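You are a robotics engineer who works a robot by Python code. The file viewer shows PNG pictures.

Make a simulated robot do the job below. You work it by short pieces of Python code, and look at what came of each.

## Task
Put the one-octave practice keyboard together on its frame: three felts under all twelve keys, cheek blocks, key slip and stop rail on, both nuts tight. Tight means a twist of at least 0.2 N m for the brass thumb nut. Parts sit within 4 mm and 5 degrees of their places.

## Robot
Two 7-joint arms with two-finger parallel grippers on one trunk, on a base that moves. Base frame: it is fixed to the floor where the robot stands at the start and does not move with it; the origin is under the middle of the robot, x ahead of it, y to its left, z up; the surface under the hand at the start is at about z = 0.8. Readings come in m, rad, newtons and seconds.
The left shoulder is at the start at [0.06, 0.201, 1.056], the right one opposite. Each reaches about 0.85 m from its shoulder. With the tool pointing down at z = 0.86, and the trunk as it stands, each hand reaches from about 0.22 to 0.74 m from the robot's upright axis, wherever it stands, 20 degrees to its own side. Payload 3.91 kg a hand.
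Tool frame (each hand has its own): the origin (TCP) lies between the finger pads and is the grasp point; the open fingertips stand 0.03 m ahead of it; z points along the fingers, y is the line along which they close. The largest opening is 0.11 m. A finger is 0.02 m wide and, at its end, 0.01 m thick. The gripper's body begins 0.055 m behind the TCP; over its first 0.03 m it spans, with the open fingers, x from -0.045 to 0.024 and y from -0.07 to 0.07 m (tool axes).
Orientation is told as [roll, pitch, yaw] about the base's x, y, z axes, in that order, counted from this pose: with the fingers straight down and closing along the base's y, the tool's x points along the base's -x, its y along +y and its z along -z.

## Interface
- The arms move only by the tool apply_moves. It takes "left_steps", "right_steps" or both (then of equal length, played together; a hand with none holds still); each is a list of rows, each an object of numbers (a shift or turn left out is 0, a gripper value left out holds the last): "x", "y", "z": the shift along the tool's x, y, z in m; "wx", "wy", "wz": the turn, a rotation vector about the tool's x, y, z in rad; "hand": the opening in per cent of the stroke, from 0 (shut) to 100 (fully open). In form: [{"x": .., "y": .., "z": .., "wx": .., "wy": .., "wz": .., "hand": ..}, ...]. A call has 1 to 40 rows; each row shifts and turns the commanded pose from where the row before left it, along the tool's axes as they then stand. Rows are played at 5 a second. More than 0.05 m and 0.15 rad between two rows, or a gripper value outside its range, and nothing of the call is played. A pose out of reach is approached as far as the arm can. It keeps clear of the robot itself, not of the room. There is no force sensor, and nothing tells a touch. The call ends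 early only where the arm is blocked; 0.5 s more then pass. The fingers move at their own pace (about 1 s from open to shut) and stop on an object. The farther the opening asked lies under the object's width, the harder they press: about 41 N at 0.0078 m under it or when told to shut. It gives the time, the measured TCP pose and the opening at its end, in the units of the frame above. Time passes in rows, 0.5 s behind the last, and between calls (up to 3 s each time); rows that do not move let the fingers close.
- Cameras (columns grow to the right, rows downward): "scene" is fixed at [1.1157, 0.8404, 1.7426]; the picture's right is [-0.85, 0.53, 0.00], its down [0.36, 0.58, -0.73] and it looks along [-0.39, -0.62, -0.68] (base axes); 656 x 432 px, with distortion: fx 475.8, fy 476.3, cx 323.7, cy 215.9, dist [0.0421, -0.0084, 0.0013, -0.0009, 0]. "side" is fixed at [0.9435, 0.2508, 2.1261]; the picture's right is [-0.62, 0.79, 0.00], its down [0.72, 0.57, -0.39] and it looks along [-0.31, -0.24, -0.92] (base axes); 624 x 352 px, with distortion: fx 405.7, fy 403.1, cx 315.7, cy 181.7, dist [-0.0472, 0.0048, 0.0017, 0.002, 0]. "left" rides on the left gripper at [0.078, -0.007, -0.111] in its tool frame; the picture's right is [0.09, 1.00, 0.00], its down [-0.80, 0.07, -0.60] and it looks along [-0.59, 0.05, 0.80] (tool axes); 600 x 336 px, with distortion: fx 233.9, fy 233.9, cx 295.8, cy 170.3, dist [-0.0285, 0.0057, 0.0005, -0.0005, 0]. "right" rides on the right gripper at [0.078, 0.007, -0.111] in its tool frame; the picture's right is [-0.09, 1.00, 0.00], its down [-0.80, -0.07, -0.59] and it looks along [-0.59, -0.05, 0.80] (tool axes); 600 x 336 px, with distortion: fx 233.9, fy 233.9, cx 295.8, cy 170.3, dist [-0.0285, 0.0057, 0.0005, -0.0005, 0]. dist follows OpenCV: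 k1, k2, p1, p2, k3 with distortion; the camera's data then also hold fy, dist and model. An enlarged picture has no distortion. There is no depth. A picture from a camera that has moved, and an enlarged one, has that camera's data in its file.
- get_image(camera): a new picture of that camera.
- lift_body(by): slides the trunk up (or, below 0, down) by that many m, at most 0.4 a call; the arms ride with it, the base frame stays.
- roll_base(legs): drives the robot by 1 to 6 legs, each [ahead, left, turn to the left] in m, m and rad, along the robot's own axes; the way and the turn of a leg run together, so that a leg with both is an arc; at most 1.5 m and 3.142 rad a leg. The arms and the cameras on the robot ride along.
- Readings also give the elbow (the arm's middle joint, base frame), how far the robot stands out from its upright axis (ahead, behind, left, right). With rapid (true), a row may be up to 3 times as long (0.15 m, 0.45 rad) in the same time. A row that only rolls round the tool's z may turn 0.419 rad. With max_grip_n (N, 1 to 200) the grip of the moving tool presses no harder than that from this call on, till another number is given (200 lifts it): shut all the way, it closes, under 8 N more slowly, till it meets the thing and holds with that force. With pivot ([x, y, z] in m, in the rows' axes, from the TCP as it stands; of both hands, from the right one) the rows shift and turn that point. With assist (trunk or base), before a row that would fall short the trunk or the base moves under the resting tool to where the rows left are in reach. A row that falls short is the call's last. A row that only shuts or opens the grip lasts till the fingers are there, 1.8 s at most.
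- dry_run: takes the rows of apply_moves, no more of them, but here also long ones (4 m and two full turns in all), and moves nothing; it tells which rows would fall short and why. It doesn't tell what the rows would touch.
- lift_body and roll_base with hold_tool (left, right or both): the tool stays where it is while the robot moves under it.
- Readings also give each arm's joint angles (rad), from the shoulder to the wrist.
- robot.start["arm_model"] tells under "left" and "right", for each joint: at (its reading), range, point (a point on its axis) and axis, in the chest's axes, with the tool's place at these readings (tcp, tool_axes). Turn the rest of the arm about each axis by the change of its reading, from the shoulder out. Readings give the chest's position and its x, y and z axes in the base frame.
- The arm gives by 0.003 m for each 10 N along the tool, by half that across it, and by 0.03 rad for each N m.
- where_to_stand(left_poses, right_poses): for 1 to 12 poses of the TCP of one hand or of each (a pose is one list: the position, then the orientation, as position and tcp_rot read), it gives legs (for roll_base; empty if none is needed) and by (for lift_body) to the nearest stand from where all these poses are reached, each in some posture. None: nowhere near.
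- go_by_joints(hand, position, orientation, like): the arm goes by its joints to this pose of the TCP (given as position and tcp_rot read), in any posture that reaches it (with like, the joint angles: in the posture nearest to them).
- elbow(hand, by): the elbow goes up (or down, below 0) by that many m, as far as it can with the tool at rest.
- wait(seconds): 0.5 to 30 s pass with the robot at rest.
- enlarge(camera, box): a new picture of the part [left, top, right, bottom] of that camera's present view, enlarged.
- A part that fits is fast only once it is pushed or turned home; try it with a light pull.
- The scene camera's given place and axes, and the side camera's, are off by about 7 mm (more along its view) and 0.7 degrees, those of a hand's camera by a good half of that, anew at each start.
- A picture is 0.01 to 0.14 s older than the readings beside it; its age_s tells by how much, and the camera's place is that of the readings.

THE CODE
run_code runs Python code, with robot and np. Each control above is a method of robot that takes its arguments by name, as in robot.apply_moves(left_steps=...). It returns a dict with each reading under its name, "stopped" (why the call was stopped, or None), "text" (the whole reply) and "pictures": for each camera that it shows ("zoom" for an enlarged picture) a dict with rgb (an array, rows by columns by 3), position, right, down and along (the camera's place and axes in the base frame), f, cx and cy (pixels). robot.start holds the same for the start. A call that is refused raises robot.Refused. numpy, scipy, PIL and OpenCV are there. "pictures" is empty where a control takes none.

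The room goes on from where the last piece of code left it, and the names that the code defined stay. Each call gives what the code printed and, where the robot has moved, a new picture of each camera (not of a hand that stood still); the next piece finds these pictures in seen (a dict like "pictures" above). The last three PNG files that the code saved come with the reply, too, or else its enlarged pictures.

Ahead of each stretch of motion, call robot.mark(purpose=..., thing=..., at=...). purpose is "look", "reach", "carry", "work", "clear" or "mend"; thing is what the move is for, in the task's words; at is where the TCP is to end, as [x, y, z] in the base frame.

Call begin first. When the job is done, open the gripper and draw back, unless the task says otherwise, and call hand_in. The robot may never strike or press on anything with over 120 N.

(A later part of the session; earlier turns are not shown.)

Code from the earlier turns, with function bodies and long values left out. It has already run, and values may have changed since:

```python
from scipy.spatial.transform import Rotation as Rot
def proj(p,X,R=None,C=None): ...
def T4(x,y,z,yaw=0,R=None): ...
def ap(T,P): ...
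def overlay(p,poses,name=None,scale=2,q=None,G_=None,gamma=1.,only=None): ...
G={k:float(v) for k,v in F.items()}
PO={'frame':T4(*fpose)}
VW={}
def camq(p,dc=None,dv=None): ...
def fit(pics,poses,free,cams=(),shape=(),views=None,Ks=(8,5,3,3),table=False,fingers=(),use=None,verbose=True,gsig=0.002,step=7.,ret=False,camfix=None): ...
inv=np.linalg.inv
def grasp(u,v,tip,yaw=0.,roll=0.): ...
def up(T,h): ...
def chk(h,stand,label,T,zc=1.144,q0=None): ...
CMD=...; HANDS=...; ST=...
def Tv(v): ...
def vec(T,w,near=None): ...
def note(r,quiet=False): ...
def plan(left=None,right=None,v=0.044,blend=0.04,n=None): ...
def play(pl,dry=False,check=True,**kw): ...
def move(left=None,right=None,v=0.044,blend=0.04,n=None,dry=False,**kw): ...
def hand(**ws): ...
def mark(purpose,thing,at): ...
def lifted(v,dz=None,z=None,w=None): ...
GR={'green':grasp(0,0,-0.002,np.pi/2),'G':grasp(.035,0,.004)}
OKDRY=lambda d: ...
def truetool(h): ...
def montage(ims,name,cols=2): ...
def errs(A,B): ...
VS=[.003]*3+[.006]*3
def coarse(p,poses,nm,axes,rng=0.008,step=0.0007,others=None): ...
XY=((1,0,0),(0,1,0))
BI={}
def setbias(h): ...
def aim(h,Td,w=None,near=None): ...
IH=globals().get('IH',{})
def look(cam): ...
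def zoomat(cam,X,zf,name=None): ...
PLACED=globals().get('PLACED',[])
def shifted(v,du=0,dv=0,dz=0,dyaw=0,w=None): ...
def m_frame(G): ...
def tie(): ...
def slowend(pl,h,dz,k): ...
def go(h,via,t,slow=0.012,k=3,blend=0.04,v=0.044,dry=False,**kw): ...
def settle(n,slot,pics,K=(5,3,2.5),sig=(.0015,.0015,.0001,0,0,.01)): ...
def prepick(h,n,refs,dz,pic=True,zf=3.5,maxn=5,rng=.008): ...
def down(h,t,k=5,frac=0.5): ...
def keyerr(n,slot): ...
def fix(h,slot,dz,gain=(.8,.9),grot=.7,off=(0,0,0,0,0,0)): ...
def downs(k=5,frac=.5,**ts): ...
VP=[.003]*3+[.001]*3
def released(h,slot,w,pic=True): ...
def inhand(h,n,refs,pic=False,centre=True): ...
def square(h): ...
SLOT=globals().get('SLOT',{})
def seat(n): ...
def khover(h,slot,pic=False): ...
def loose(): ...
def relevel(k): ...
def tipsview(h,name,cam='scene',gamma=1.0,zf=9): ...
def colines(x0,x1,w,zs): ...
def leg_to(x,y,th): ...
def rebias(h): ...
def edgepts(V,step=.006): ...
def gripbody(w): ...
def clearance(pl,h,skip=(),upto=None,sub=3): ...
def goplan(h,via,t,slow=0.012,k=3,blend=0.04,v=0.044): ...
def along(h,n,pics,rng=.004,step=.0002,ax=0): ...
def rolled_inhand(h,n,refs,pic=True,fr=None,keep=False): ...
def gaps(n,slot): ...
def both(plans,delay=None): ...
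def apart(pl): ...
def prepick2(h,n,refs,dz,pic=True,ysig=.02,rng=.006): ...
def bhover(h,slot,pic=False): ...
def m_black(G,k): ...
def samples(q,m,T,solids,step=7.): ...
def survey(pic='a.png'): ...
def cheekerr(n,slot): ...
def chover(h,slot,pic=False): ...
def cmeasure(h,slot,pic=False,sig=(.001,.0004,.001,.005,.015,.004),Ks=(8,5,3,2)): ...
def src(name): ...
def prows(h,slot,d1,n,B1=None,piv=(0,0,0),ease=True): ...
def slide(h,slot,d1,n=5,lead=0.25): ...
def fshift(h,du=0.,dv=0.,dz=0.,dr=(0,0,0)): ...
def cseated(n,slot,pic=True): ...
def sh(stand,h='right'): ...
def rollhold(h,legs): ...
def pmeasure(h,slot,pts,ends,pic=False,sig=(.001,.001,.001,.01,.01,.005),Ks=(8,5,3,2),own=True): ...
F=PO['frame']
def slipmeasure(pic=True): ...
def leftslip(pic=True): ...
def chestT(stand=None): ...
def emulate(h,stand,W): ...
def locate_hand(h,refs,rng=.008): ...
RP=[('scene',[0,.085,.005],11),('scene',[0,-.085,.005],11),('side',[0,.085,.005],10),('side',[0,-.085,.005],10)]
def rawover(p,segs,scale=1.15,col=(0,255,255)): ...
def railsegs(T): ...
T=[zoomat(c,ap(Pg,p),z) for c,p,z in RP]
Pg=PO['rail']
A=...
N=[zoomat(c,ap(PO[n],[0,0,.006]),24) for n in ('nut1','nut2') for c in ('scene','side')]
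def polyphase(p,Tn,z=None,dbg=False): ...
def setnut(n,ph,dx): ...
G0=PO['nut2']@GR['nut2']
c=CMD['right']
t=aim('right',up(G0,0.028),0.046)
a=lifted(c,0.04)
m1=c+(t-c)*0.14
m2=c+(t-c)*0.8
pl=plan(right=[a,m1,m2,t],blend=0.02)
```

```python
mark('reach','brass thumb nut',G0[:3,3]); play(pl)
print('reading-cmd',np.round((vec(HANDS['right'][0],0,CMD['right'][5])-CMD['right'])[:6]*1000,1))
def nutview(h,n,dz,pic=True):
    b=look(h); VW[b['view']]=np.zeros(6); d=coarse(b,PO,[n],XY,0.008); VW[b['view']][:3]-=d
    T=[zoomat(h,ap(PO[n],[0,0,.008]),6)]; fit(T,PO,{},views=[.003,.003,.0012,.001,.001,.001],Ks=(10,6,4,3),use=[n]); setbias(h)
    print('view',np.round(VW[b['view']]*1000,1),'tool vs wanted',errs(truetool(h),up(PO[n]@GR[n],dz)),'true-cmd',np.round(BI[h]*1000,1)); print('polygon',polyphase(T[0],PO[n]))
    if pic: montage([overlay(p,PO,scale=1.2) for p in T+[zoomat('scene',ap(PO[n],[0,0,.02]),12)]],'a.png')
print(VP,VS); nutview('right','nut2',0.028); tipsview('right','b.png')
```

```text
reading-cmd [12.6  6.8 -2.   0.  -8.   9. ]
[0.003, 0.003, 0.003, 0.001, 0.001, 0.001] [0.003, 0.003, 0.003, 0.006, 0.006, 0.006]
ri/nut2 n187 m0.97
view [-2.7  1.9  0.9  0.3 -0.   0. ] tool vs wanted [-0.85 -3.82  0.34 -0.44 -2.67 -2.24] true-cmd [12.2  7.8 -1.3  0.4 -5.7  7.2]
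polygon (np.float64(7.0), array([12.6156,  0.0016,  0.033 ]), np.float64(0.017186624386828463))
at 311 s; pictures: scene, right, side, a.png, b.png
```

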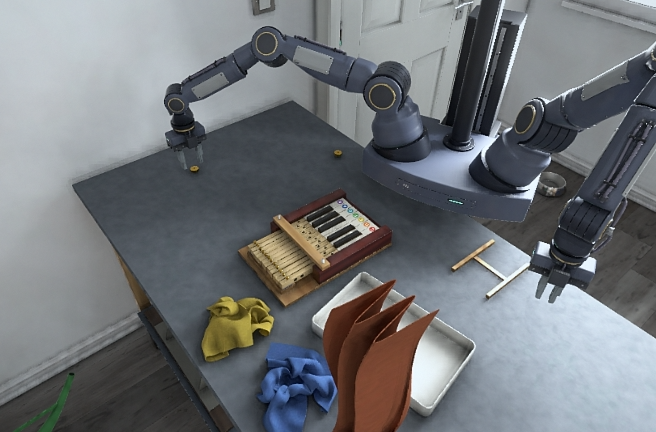

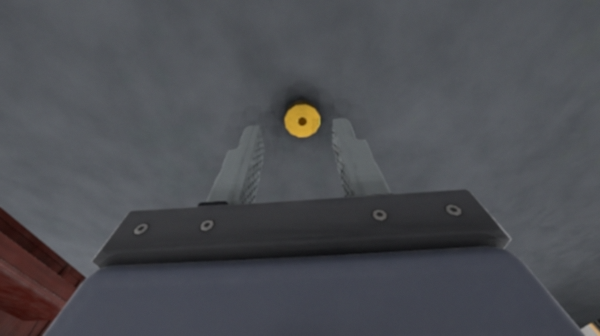

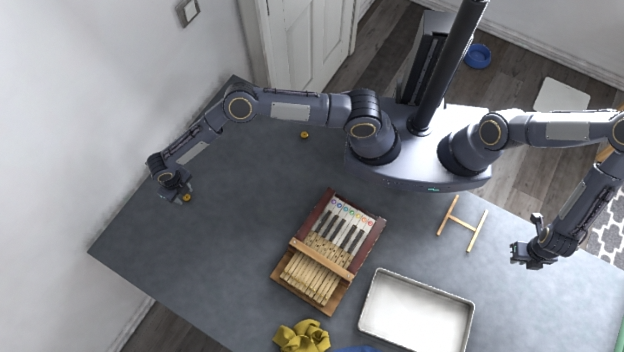

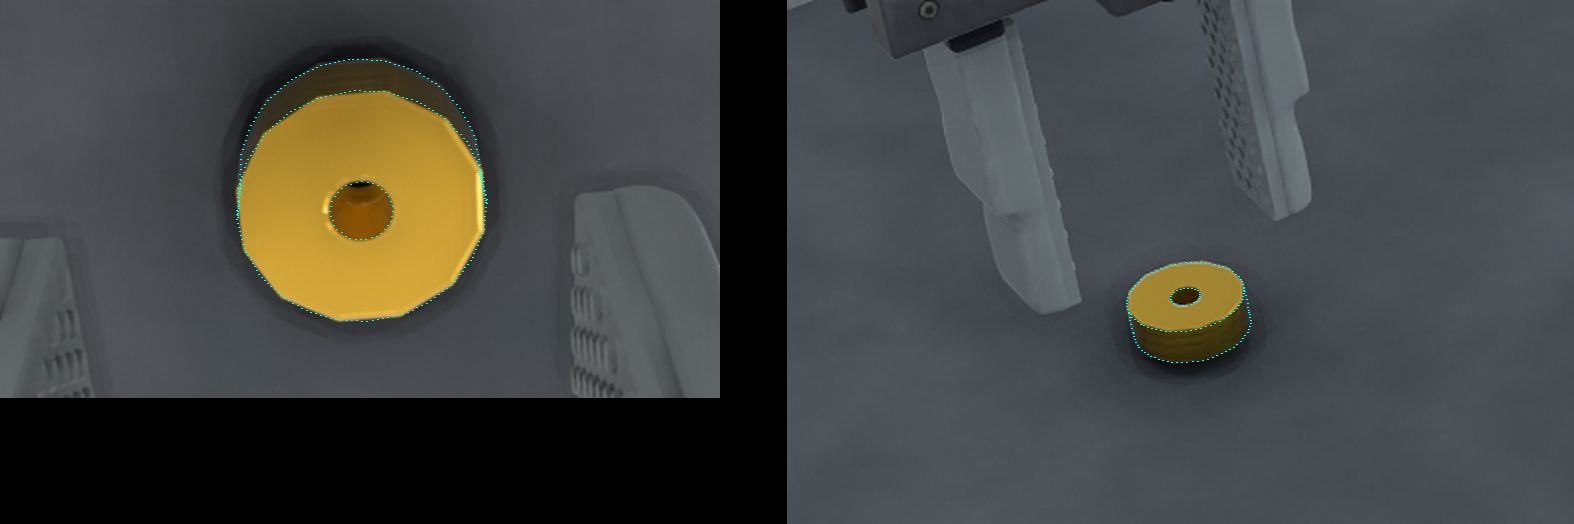

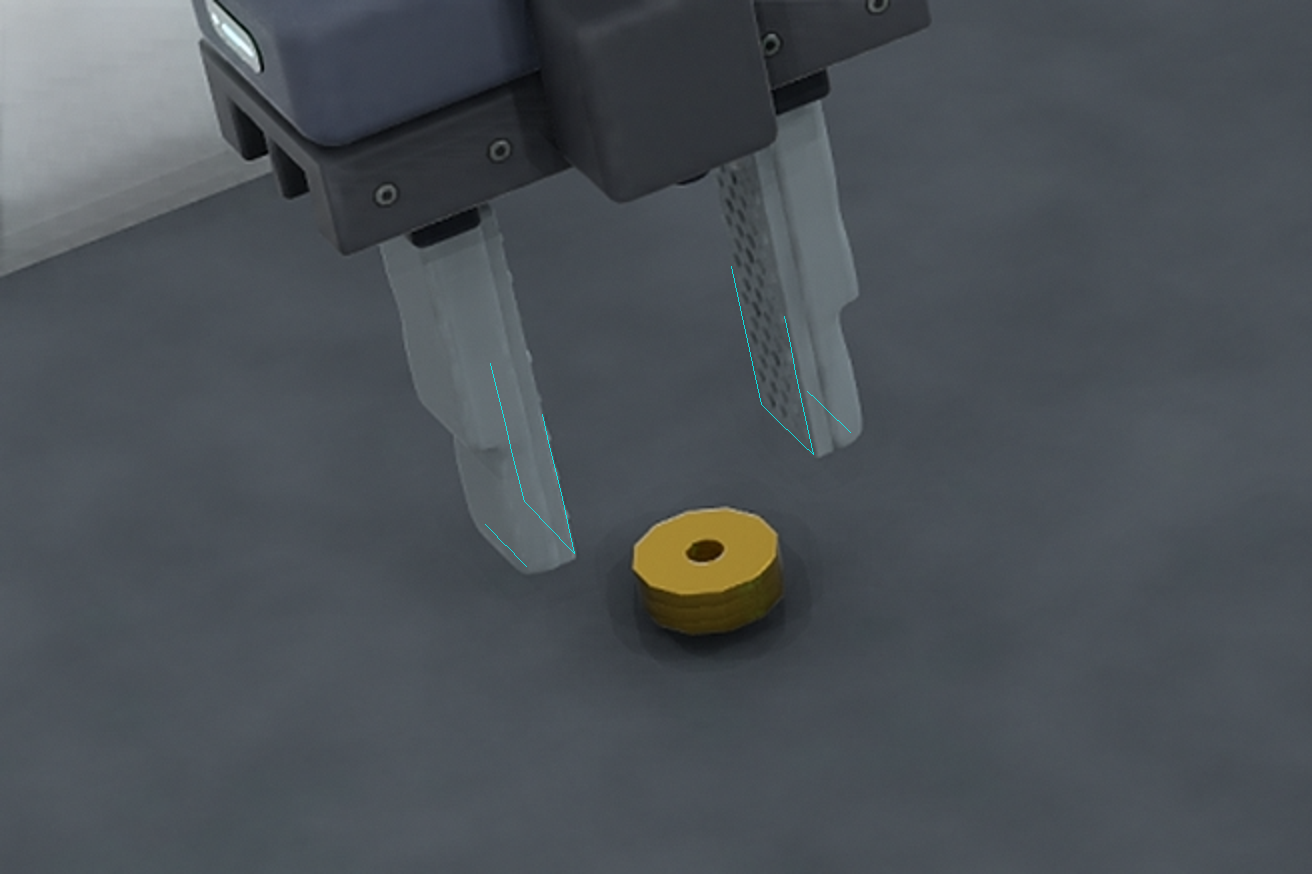

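```python
G0=PO['nut2']@GR['nut2']; BI['right'][2]=-0.0017; t=aim('right',G0,0.034)
mark('reach','brass thumb nut',G0[:3,3]); down('right',t,k=5,frac=0.55); hand(right=0.,max_grip_n=20)
print('grip',HANDS['right'][1],'reading-cmd',np.round((vec(HANDS['right'][0],0,CMD['right'][5])-CMD['right'])[:6]*1000,1))
def nutinhand(h,n,pic=True):
    "the nut against the tool, by the hand camera alone (the fixed cameras give its height)"
    Tf=[zoomat(c,ap(PO[n],[0,0,.008]),20) for c in ('scene','side')]
    fit(Tf,PO,{n:[.002,.002,.0001,0,0,0]},Ks=(12,8,5,3),use=[n])
    nutview(h,n,0.,pic); IH[h]=(n,inv(truetool(h))@PO[n]); print('nut in tool',np.round(IH[h][1][:3,3]*1000,2))
nutinhand('right','nut2'); tipsview('right','b.png',zf=14)
```

```text
grip 0.0244 reading-cmd [13.1  6.7 -1.   1.4 -5.7 11.3]
sc/nut2 n55 m0.61
ri/nut2 n140 m0.94
view [-2.2  2.4  0.6  0.2 -0.1  0. ] tool vs wanted [ 0.29  0.18 -0.72  1.77  1.34 -0.96] true-cmd [11.6  7.6 -1.  -1.3 -4.3  8.2]
polygon (np.float64(7.499999999999999), array([12.6287,  0.0188,  0.0499]), np.float64(0.039605126968928275))
nut in tool [-0.33 -0.11 34.22]
at 314 s; pictures: scene, right, side, a.png, b.png
```

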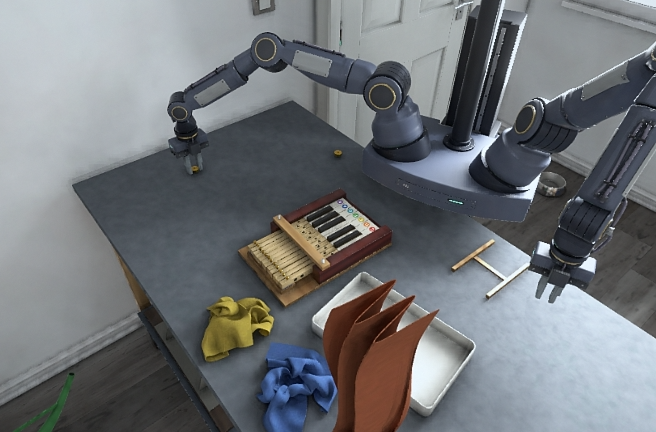

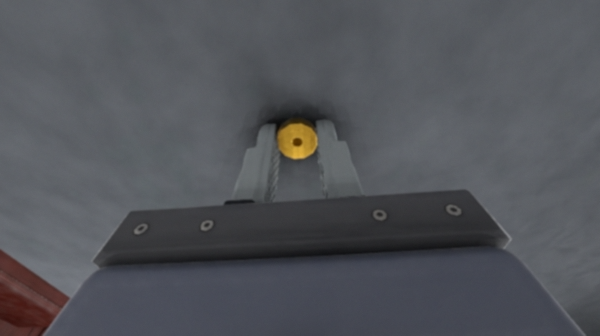

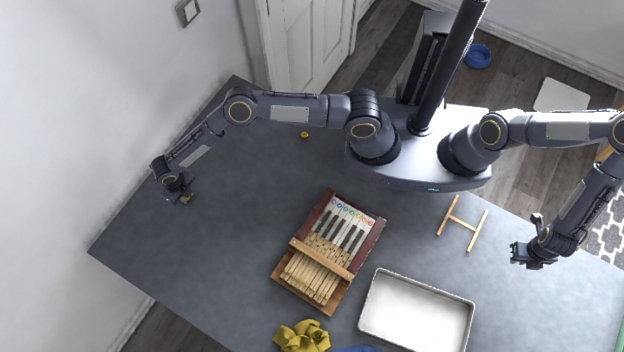

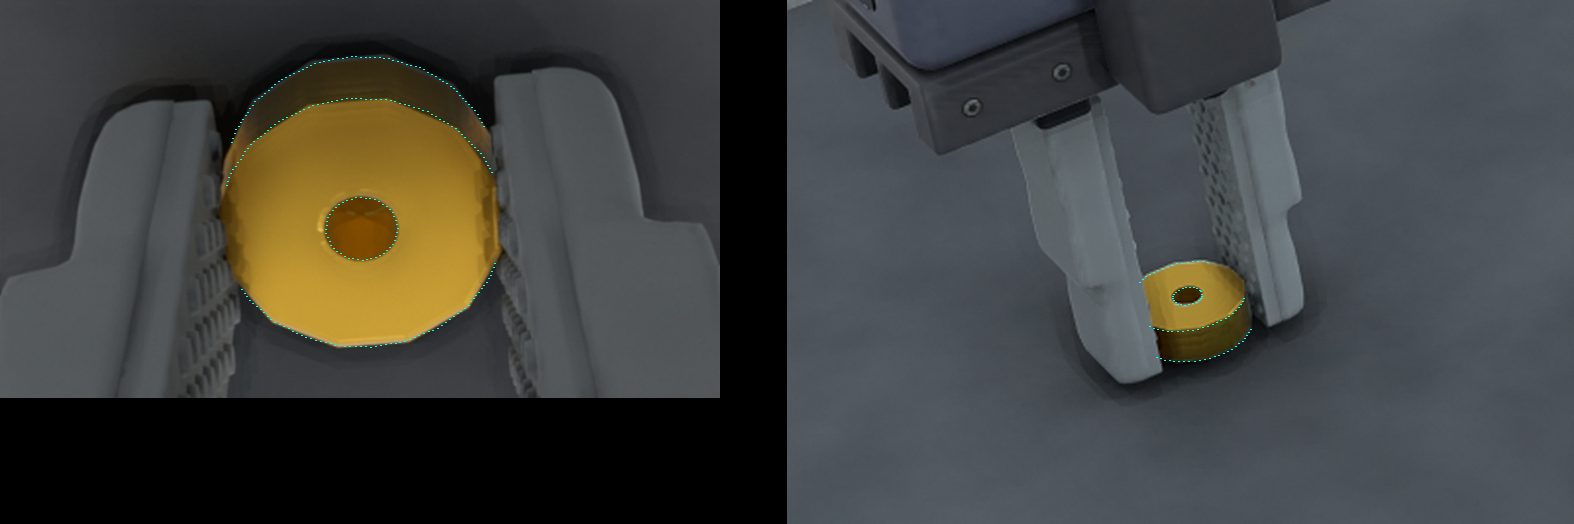

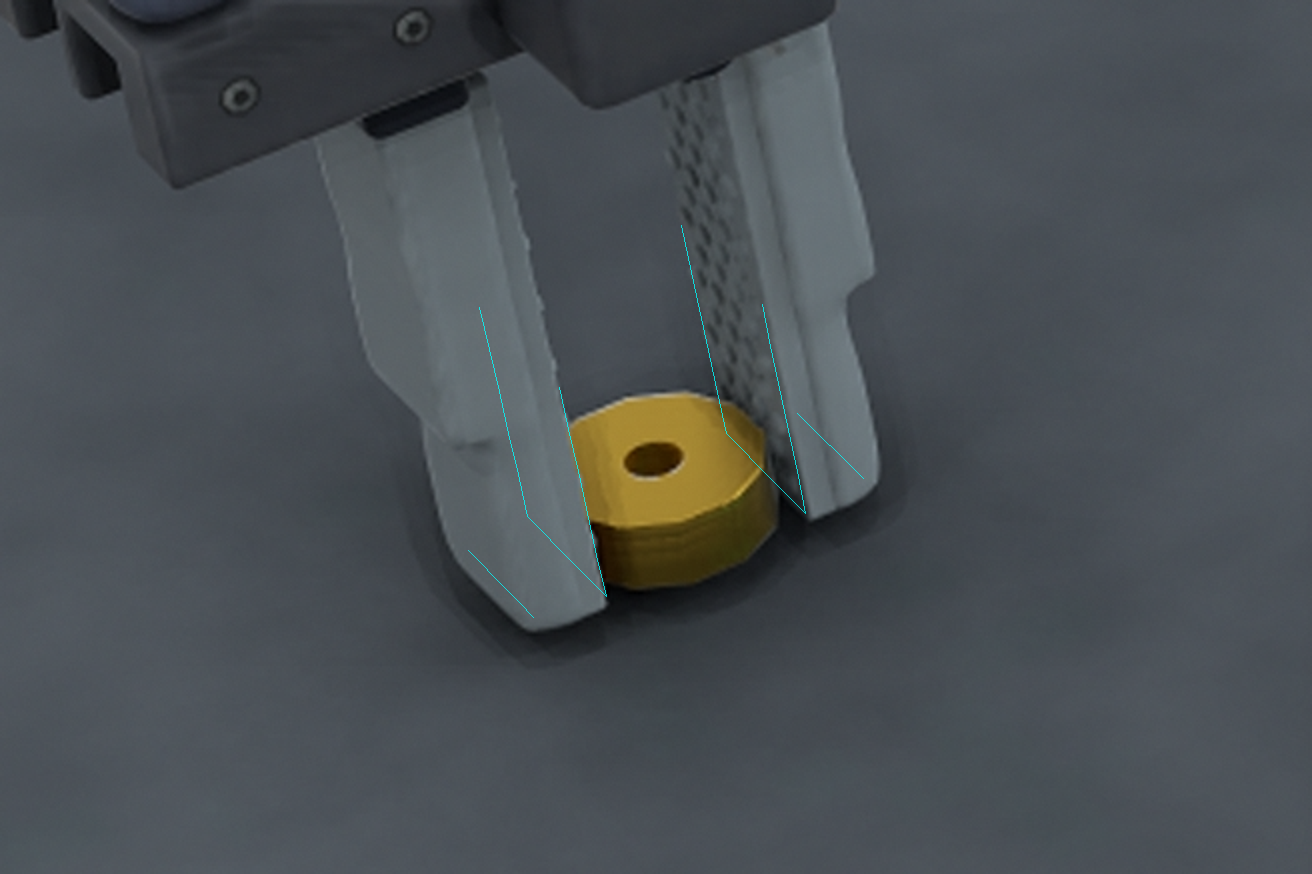

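```python
print(ST['right_joint angles'],ST["right joints allow a turn about the tool's z of"])
def nutT(h,slot,dz,yaw,du=0.,dv=0.):
    "upright tool pose of this yaw that holds the nut's foot dz above its seat"
    p=ap(PO['frame']@seat(slot),[du,dv,dz]); T=Tv(np.array([0,0,0,0,0,yaw,0])); T[:3,3]=p-T[:3,:3]@IH[h][1][:3,3]; return T
YH=np.radians(7+180+15)
BI['right']=np.array([8.5,6.5,0,0,0,5])*1e-3
c=CMD['right']; t=aim('right',nutT('right','nutR',0.022,YH),near=YH)
a=lifted(c,0.04); m1=c+(t-c)*0.2; m1[2]=0.905; m2=c+(t-c)*0.88; m2[2]=0.94
pl=goplan('right',[a,m1,m2],t,slow=0.007,k=2,blend=0.03); print(np.round(pl['right'],3)); d=play(pl,dry=True); clearance(pl,'right'); print({k:v for k,v in d.items() if k not in ('pictures','arm_model')})
S5r=(ST['chest position'][0],ST['chest position'][1],np.arctan2(ST['chest axes'][0][1],ST['chest axes'][0][0]))
chk('right',S5r,'nutR',Tv(t),q0=[.6,.6,.15,1.9,-.8,.6,-2.8])
```

```text
[1.417, 1.1, 0.55, 0.77, -0.695, 1.07, -2.133] [5.585, -0.873]
[[ 0.805 -0.425  0.848 -0.     0.006  1.686  0.   ]
 [ 0.803 -0.415  0.875 -0.     0.006  1.73   0.   ]
 [ 0.796 -0.387  0.889 -0.     0.005  1.859  0.   ]
 [ 0.79  -0.358  0.9   -0.     0.005  1.988  0.   ]
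 [ 0.783 -0.329  0.907 -0.     0.004  2.117  0.   ]
 [ 0.777 -0.3    0.91  -0.     0.004  2.246  0.   ]
 [ 0.77  -0.271  0.914 -0.     0.004  2.375  0.   ]
 [ 0.764 -0.242  0.918 -0.     0.003  2.504  0.   ]
 [ 0.757 -0.213  0.921 -0.     0.003  2.633  0.   ]
 [ 0.751 -0.184  0.925 -0.     0.002  2.762  0.   ]
 [ 0.744 -0.155  0.929 -0.     0.002  2.891  0.   ]
 [ 0.737 -0.126  0.932 -0.     0.002  3.02   0.   ]
 [ 0.731 -0.097  0.936 -0.     0.001  3.149  0.   ]
 [ 0.724 -0.068  0.938 -0.     0.001  3.278  0.   ]
 [ 0.718 -0.039  0.935 -0.     0.     3.407  0.   ]
 [ 0.714 -0.021  0.931 -0.     0.     3.49   0.   ]
 [ 0.712 -0.014  0.93   0.     0.     3.521  0.   ]
 [ 0.712 -0.014  0.926  0.     0.     3.521  0.   ]
 [ 0.712 -0.014  0.923  0.     0.     3.521  0.   ]]
19 rows; every row is in reach
19 rows; gaps: part-table 4.9 @0.0; hand-table 5.1 @0.0; part-frame 15.4 @19.0; hand-frame 15.7 @19.0; part-rail 23.3 @19.0; hand-rail 23.5 @19.0
{'stopped': None, 'text': 'every row is in reach', 'every row is in reach': ''}
right nutR         err 0.000 dist 0.353 yaw -158 q [ 0.57  0.54  0.16  2.   -0.76  0.6  -2.8 ] elbow [ 0.58 -0.13  1.39]
at 314 s; pictures: scene, side
```

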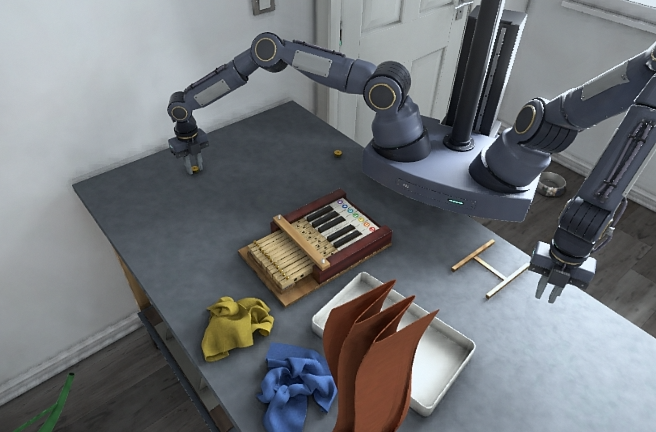

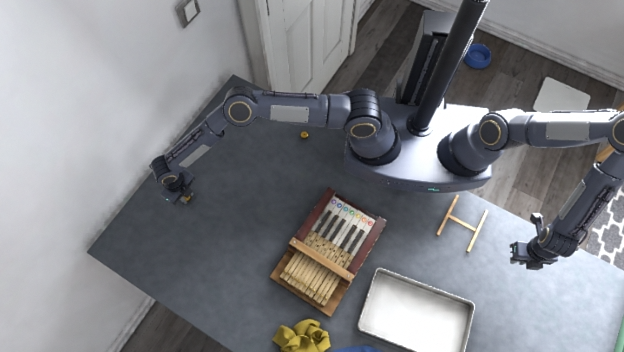

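```python
YH=np.radians(5.45+190)
t=aim('right',nutT('right','nutR',0.021,YH),near=YH); m1=c+(t-c)*0.2; m1[2]=0.905; m2=c+(t-c)*0.88; m2[2]=0.94
pl=goplan('right',[a,m1,m2],t,slow=0.007,k=2,blend=0.03)
mark('carry','brass thumb nut',nutT('right','nutR',0,YH)[:3,3]); play(pl)
print(ST['right_joint angles'],ST["right joints allow a turn about the tool's z of"],HANDS['right'][1])
PO['nut2']=HANDS['right'][0]@IH['right'][1]
Tr=locate_hand('right',['frame']+PLACED); S=F@seat('nutR')
print('from grip',np.round(ap(inv(S),PO['nut2'][:3,3])*1000,2))
A=[zoomat('right',ap(S,[0,0,.02]),5),zoomat('scene',ap(S,[0,0,.02]),16),zoomat('side',ap(S,[0,0,.02]),16)]
montage([overlay(p,PO,scale=1.15) for p in A+Tr[:1]],'a.png')
```

```text
[1.026, 0.698, 0.764, 1.957, -1.147, 0.874, -2.421] [6.283, -0.698] 0.0244
view [-2.3  1.1  1.2  2.1 -2.4  2.7] true-cmd [ 9.   6.3 -0.4 -4.7  2.2  2. ]
from grip [ 0.57 -0.11 20.56]
at 318 s; pictures: scene, right, side, a.png
```

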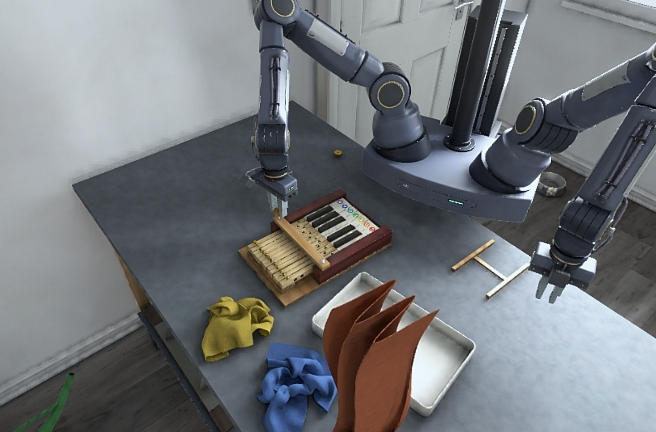

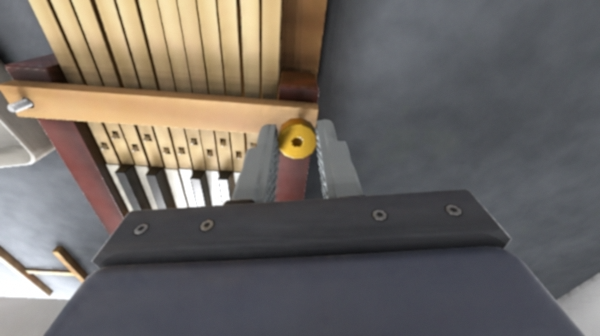

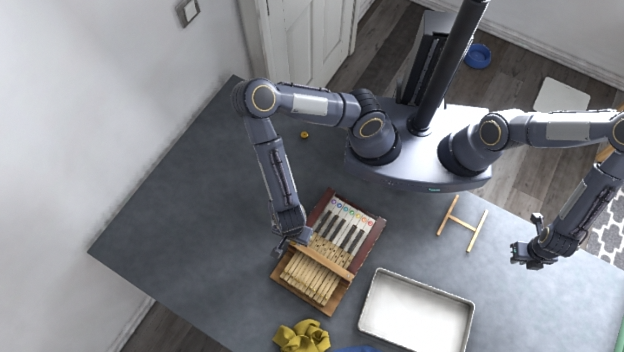

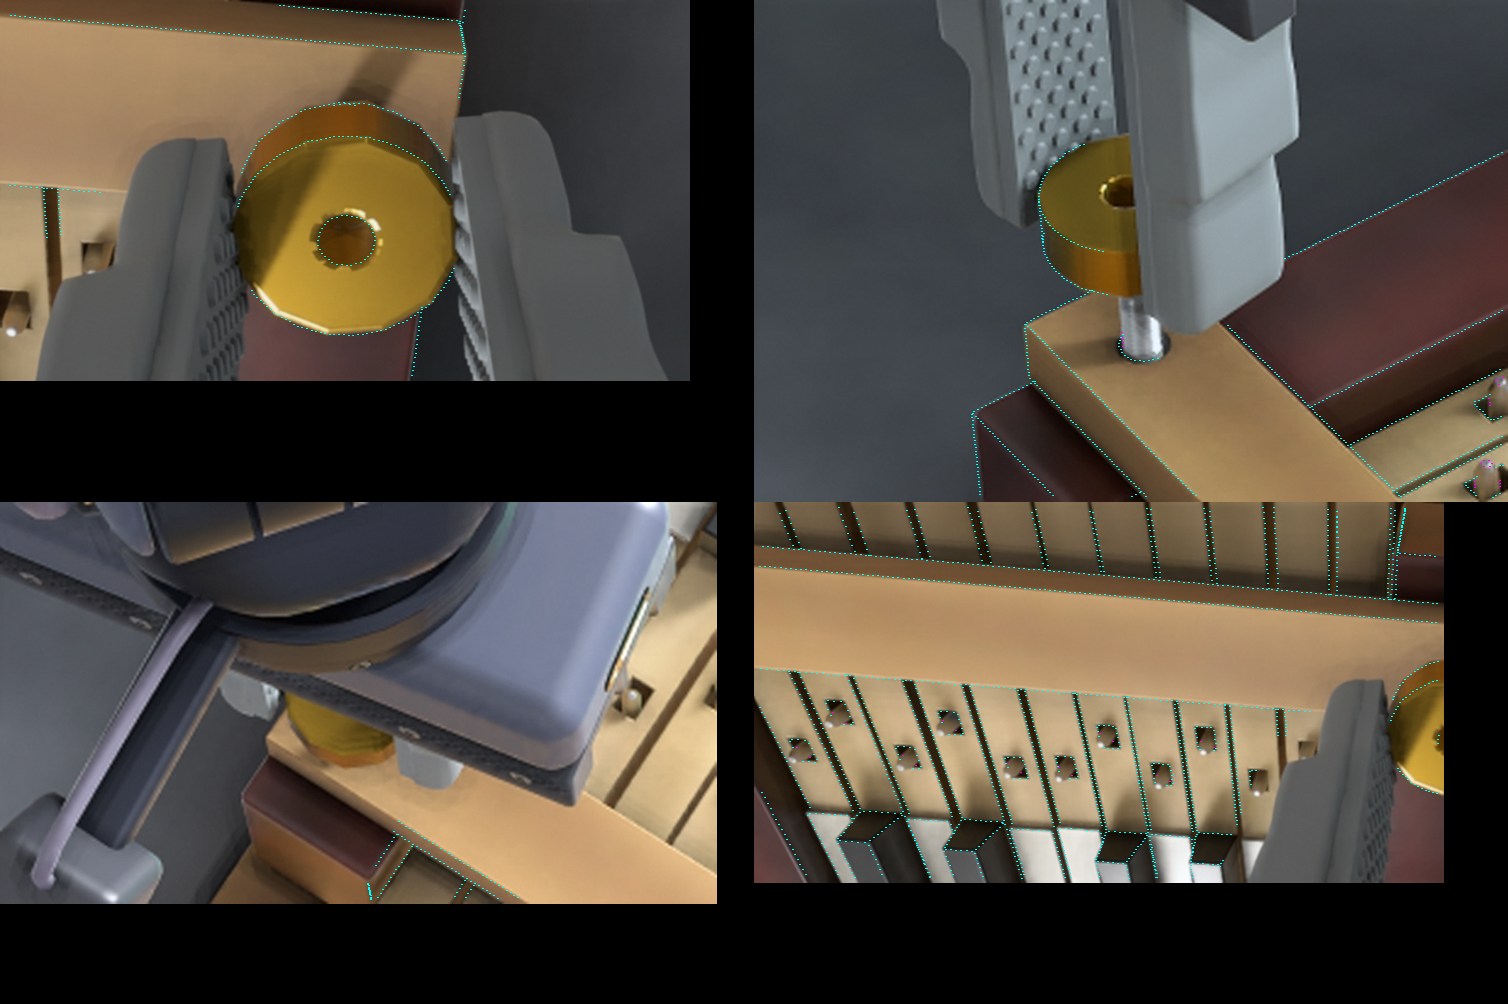

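```python
def nutmeasure(h,slot,pic=True):
    n=IH[h][0]; PO[n]=HANDS[h][0]@IH[h][1]; Tr=locate_hand(h,['frame']+PLACED,rng=.005); S=F@seat(slot)
    p=ap(inv(S),PO[n][:3,3])*1000; Tt=truetool(h); tl=F[:3,:3].T@(-Tt[:3,2])
    A=[zoomat(h,ap(PO[n],[0,0,.008]),6),zoomat('scene',ap(PO[n],[0,0,.003]),18)]
    ph=polyphase(A[0],PO[n]); yaw=vec(HANDS[h][0],0,CMD[h][5])[5]
    print('nut foot',np.round(p,2),'tool lean',np.round(tl[:2]*1000,1),'grip',HANDS[h][1],'flats vs tool %.1f'%((ph[0]-np.degrees(yaw)+15)%30-15),np.round(ph[1],2),'reading-cmd',np.round((vec(HANDS[h][0],0,CMD[h][5])-CMD[h])[:6]*1000,1))
    if pic: montage([overlay(q,PO,scale=1.15) for q in A],'a.png')
    return p
t=fshift('right',-0.6,0.1,-9.0); mark('carry','brass thumb nut',nutT('right','nutR',0,YH)[:3,3]); down('right',t,k=4,frac=0.4)
p=nutmeasure('right','nutR')
```

```text
view [-2.4  0.8  0.6  2.3 -3.   1.6] true-cmd [ 8.7  5.5 -0.1 -7.   1.9  2.2]
nut foot [-0.45 -0.71 11.89] tool lean [-0.7 -7.3] grip 0.0244 flats vs tool 0.3 [12.57  0.02  0.02] reading-cmd [11.2  4.6 -0.7 -5.6 -1.5  0.6]
at 320 s; pictures: scene, right, side, a.png
```

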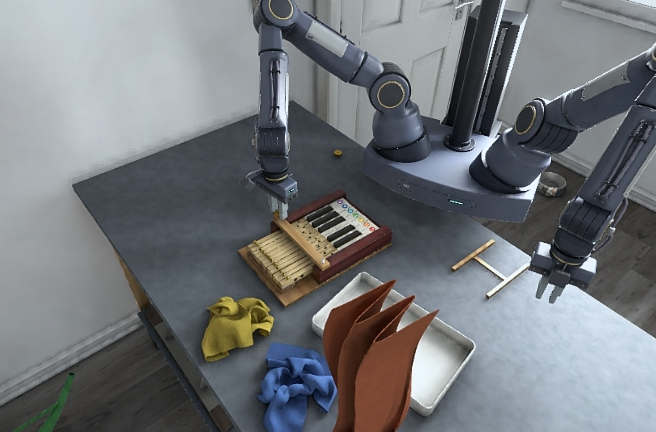

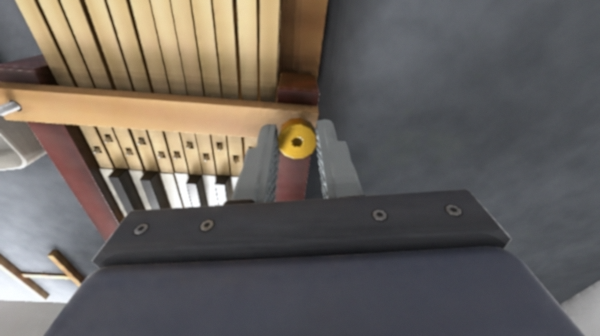

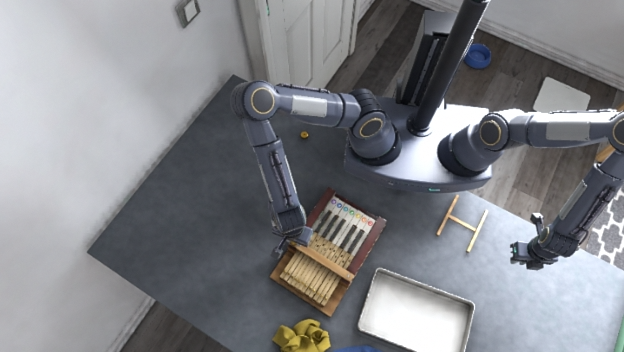

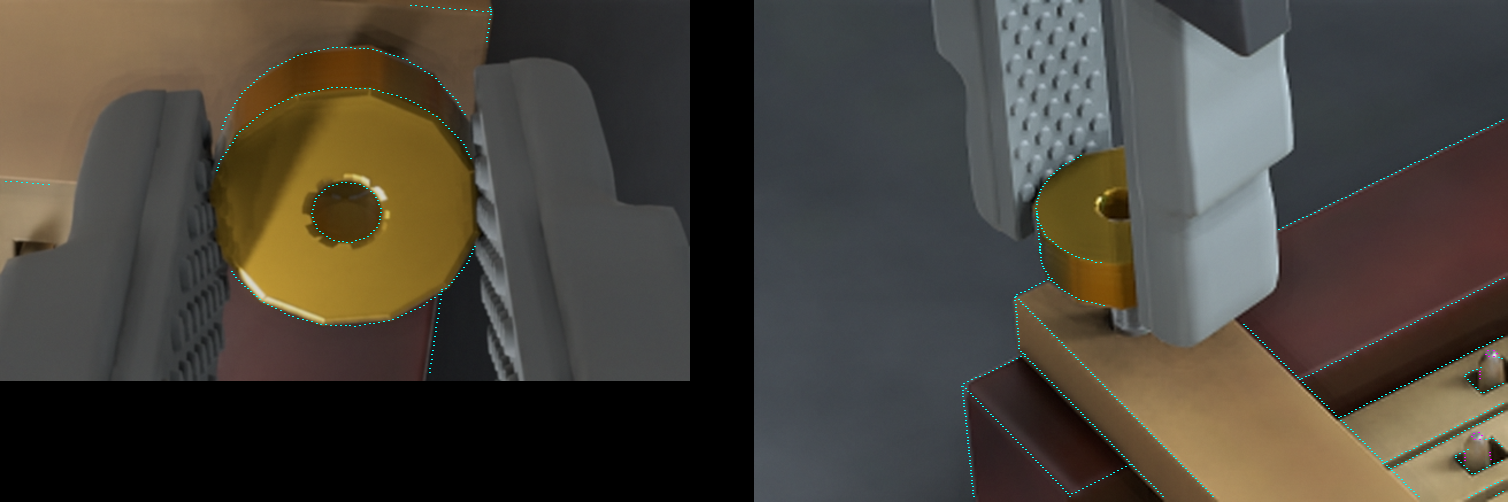

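```python
def wshift(h,d=(0,0,0),r=(0,0,0),ahead=0.034):
    "command shifted by d (mm) and turned by r (mrad) in the frame's axes, about the point that far ahead of the TCP"
    T=Tv(CMD[h]); p=ap(T,[0,0,ahead]); Rw=Rot.from_rotvec(F[:3,:3]@np.array(r)*1e-3).as_matrix(); T2=T.copy(); T2[:3,:3]=Rw@T[:3,:3]
    T2[:3,3]=p+F[:3,:3]@np.array(d)*1e-3-T2[:3,:3]@np.array([0,0,ahead]); return vec(T2,CMD[h][6],CMD[h][5])
t=wshift('right',(0.3,0.55,-3.),(-5,0,0)); down('right',t,k=3,frac=0.2)
p=nutmeasure('right','nutR')
```

```text
view [-2.   0.3  1.9  2.7 -1.3  1.2] true-cmd [ 8.4  5.9 -0.7 -9.5  2.2  1.6]
nut foot [-0.45  0.39  8.25] tool lean [-0.5 -4.8] grip 0.0244 flats vs tool 0.3 [12.55 -0.    0.  ] reading-cmd [10.3  5.6 -2.6 -7.3  0.2  0.4]
at 321 s; pictures: scene, right, side, a.png
```

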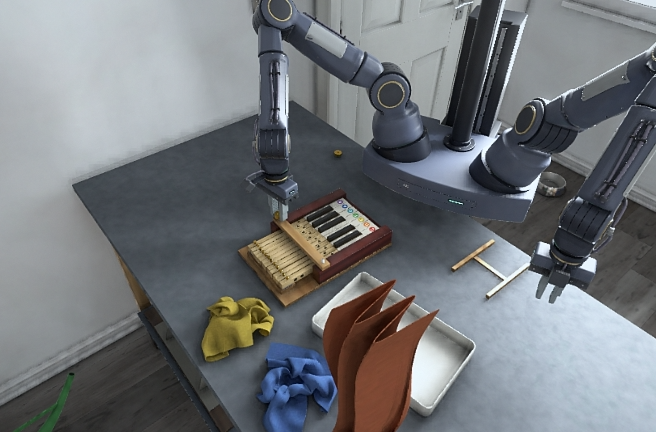

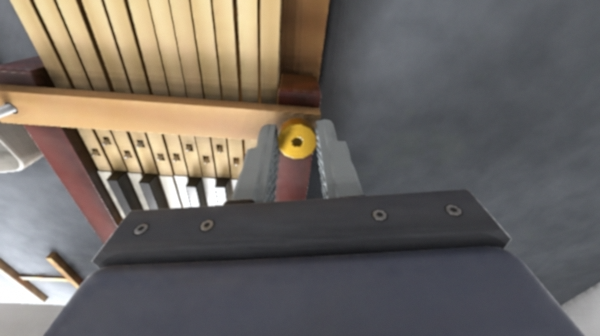

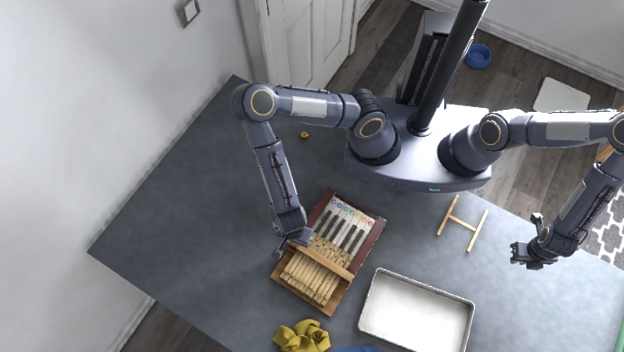

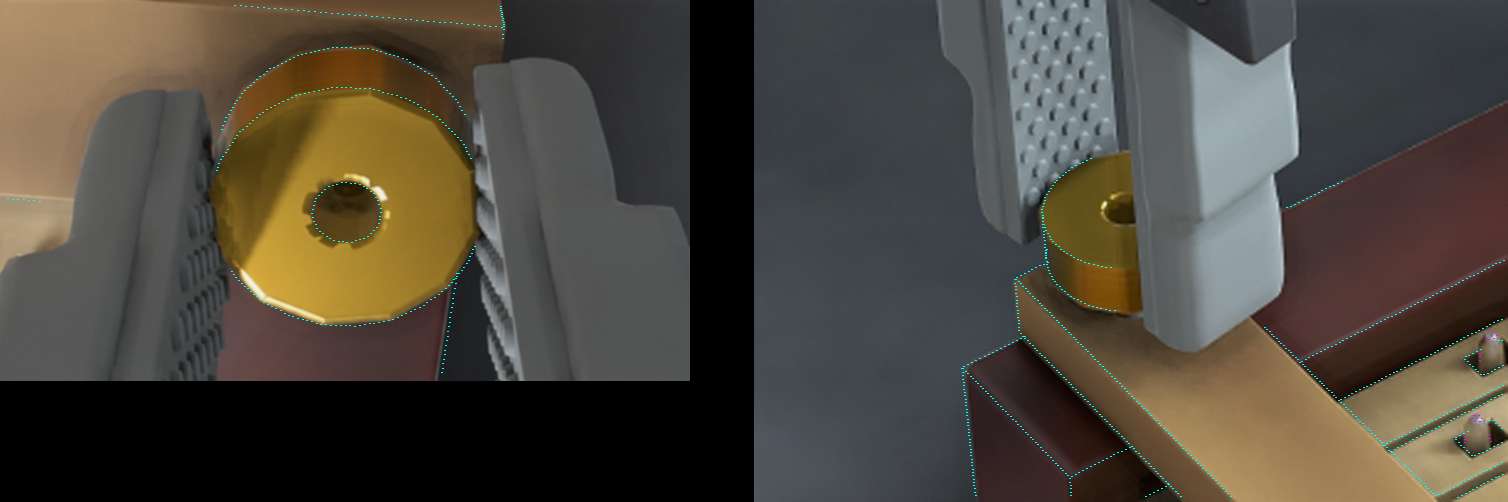

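```python
t=wshift('right',(0.15,-0.2,-4.5),(-2,0,0)); move(right=[t],n=3)
p=nutmeasure('right','nutR')
```

```text
view [-2.1  0.1  0.2  1.   0.1  1.7] true-cmd [ 8.4  5.7  2.  -8.2  0.   9.9]
nut foot [-0.41 -0.07  6.54] tool lean [ 1.4 -1.1] grip 0.0244 flats vs tool 0.4 [12.54 -0.02 -0.06] reading-cmd [10.5  5.5  1.8 -7.3 -0.2  8.2]
at 322 s; pictures: scene, side, a.png
```

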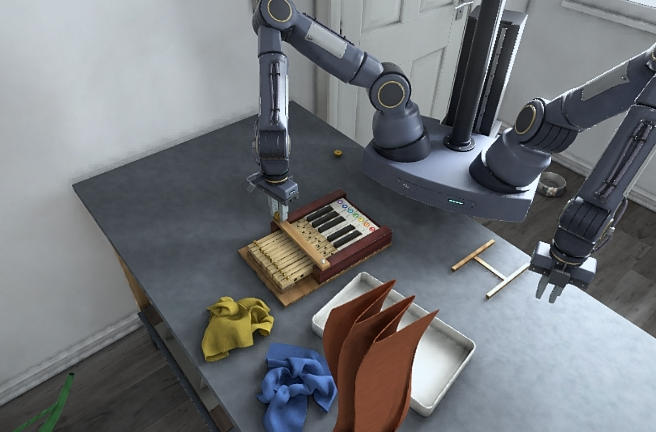

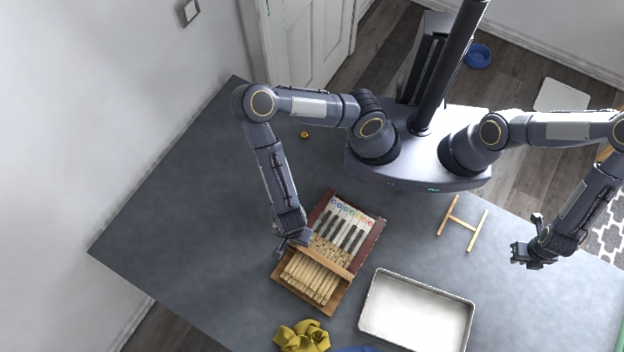

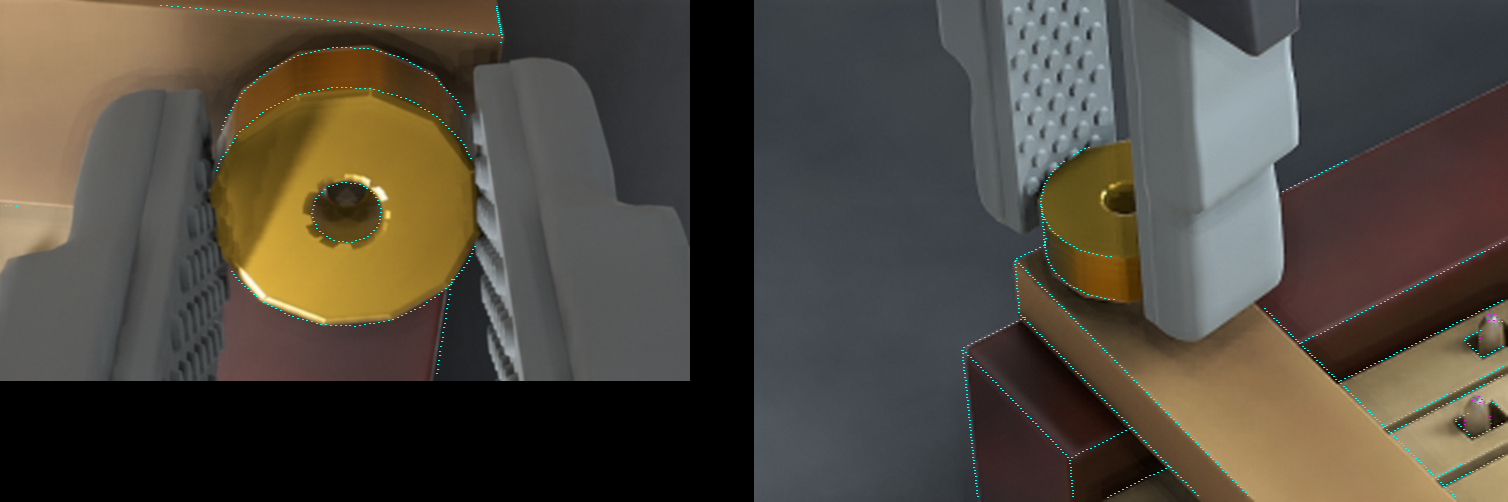

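```python
open('lib29.py','w').write('''
def spin(h,ang,w=None,top=0.41,dry=False,**kw):
    "pure roll about the tool's z (positive: clockwise seen from above), eased at both ends"
    n=max(1,int(np.ceil(abs(ang)/top)))
    while True:
        p=np.ones(n)
        if n>=4: p[0]=p[-1]=0.6
        p=p/p.sum()*ang
        if np.abs(p).max()<=top+1e-9: break
        n+=1
    rows=[{'wz':round(float(a),6)} for a in p]
    if w is not None: rows[0]['hand']=round(w/0.0011,2)
    d=robot.dry_run(**{h+'_steps':rows})
    if dry or not OKDRY(d): print(d['text']); return None
    r=robot.apply_moves(**{h+'_steps':rows},**kw); note(r)
    if r.get('stopped'): raise RuntimeError('stopped')
    CMD[h]=vec(Tv(CMD[h])@T4(0,0,0,sum(x['wz'] for x in rows)),CMD[h][6] if w is None else w,CMD[h][5]-ang); return r
''')
exec(open('lib29.py').read())
mark('work','brass thumb nut',CMD['right']); spin('right',np.pi/2,top=0.3)
print(ST['right_joint angles']); p=nutmeasure('right','nutR')
```

```text
[0.841, 0.656, 0.506, 1.953, -1.042, 0.735, -0.922]
view [-2.   1.5  0.9 -1.1 -6.1  2.6] true-cmd [ 7.9  5.9  1.4  1.5 -1.  16.8]
nut foot [-0.49  0.18  5.88] tool lean [1.5 6.3] grip 0.0244 flats vs tool 0.5 [12.6  -0.04  0.15] reading-cmd [ 9.8  4.3  0.5  7.1 -3.8 14.3]
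at 323 s; pictures: scene, right, side, a.png
```

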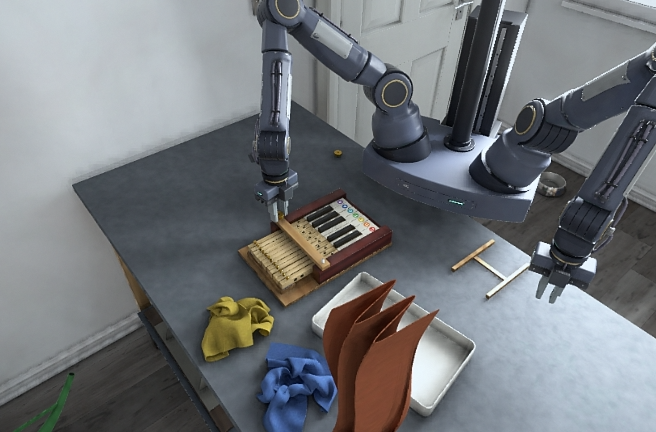

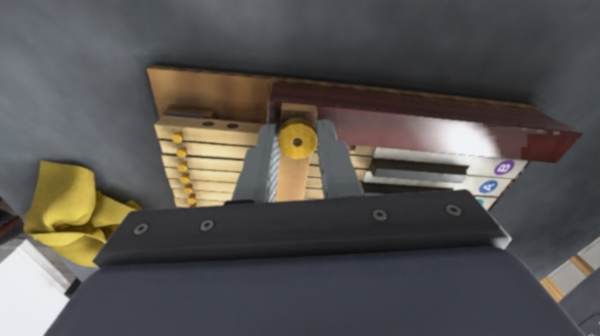

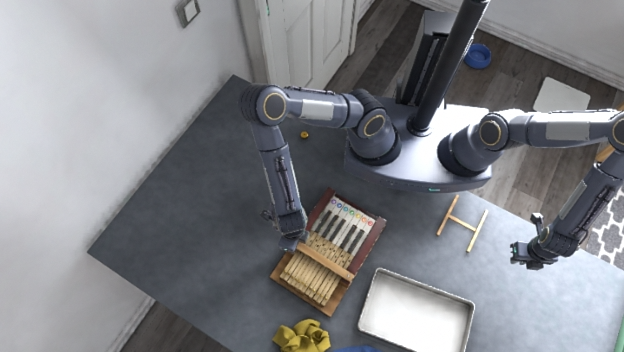

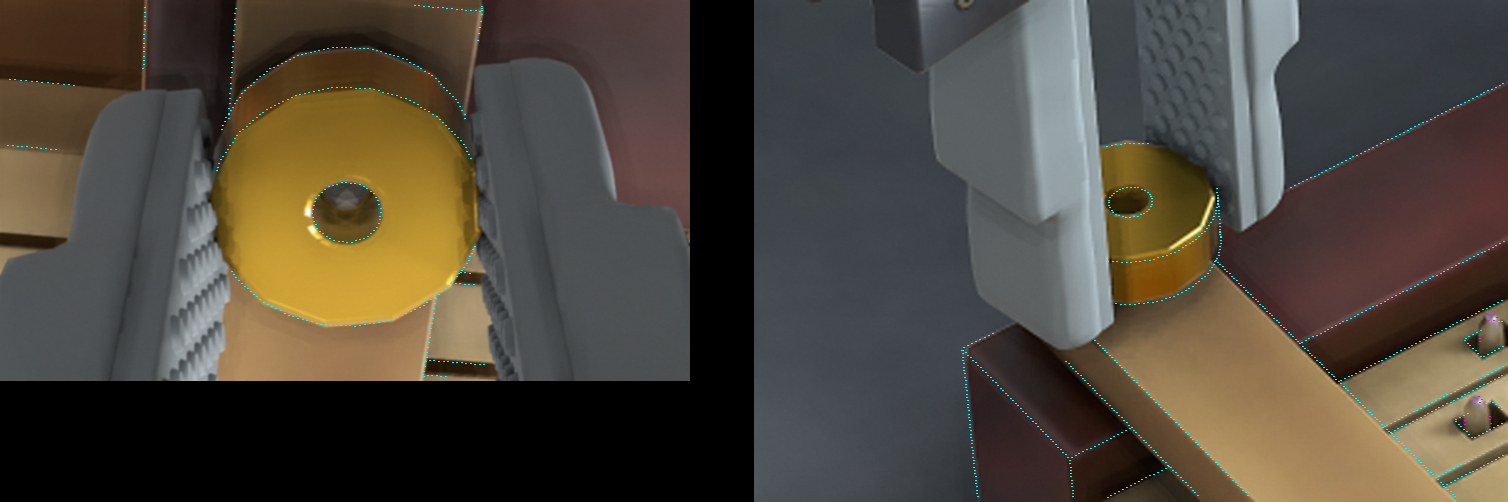

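```python
spin('right',np.radians(210)); print(ST['right_joint angles'],ST["right joints allow a turn about the tool's z of"]); p=nutmeasure('right','nutR')
def nutfixed(n,slot,pic='b.png'):
    "height of a nut on its stud by the scene camera"
    S=F@seat(slot); z=ap(inv(S),PO[n][:3,3])[2]; P0=PO[n].copy(); PO[n]=S@T4(-.0003,0,z); T=[zoomat('scene',ap(PO[n],[0,0,.004]),22)]
    fit(T,PO,{n:[.00015,.00015,.002,0,0,0]},Ks=(10,6,4,3),use=[n]); p=ap(inv(S),PO[n][:3,3])*1000; print('nut by the scene camera',np.round(p,2))
    if pic: overlay(T[0],PO,scale=1.2).save(pic)
    if any(v[0]==n for v in IH.values()): PO[n]=P0
    return p
nutfixed('nut2','nutR')
```

```text
[0.229, 0.614, -0.283, 1.957, -0.351, 0.456, 2.211] [2.094, -5.934]
view [-1.2  1.1  1.  -5.4 -0.5  5.9] true-cmd [ 8.6  6.1  1.4 -0.6  3.7  7.6]
nut foot [ 0.06 -0.2   5.87] tool lean [-0.8  3.3] grip 0.0244 flats vs tool 1.2 [12.67 -0.01 -0.16] reading-cmd [ 9.8  5.   0.3 -2.4  8.8  1.6]
sc/nut2 n82 m0.57
nut by the scene camera [-0.19 -0.04  5.56]
at 326 s; pictures: scene, right, side, a.png, b.png
```

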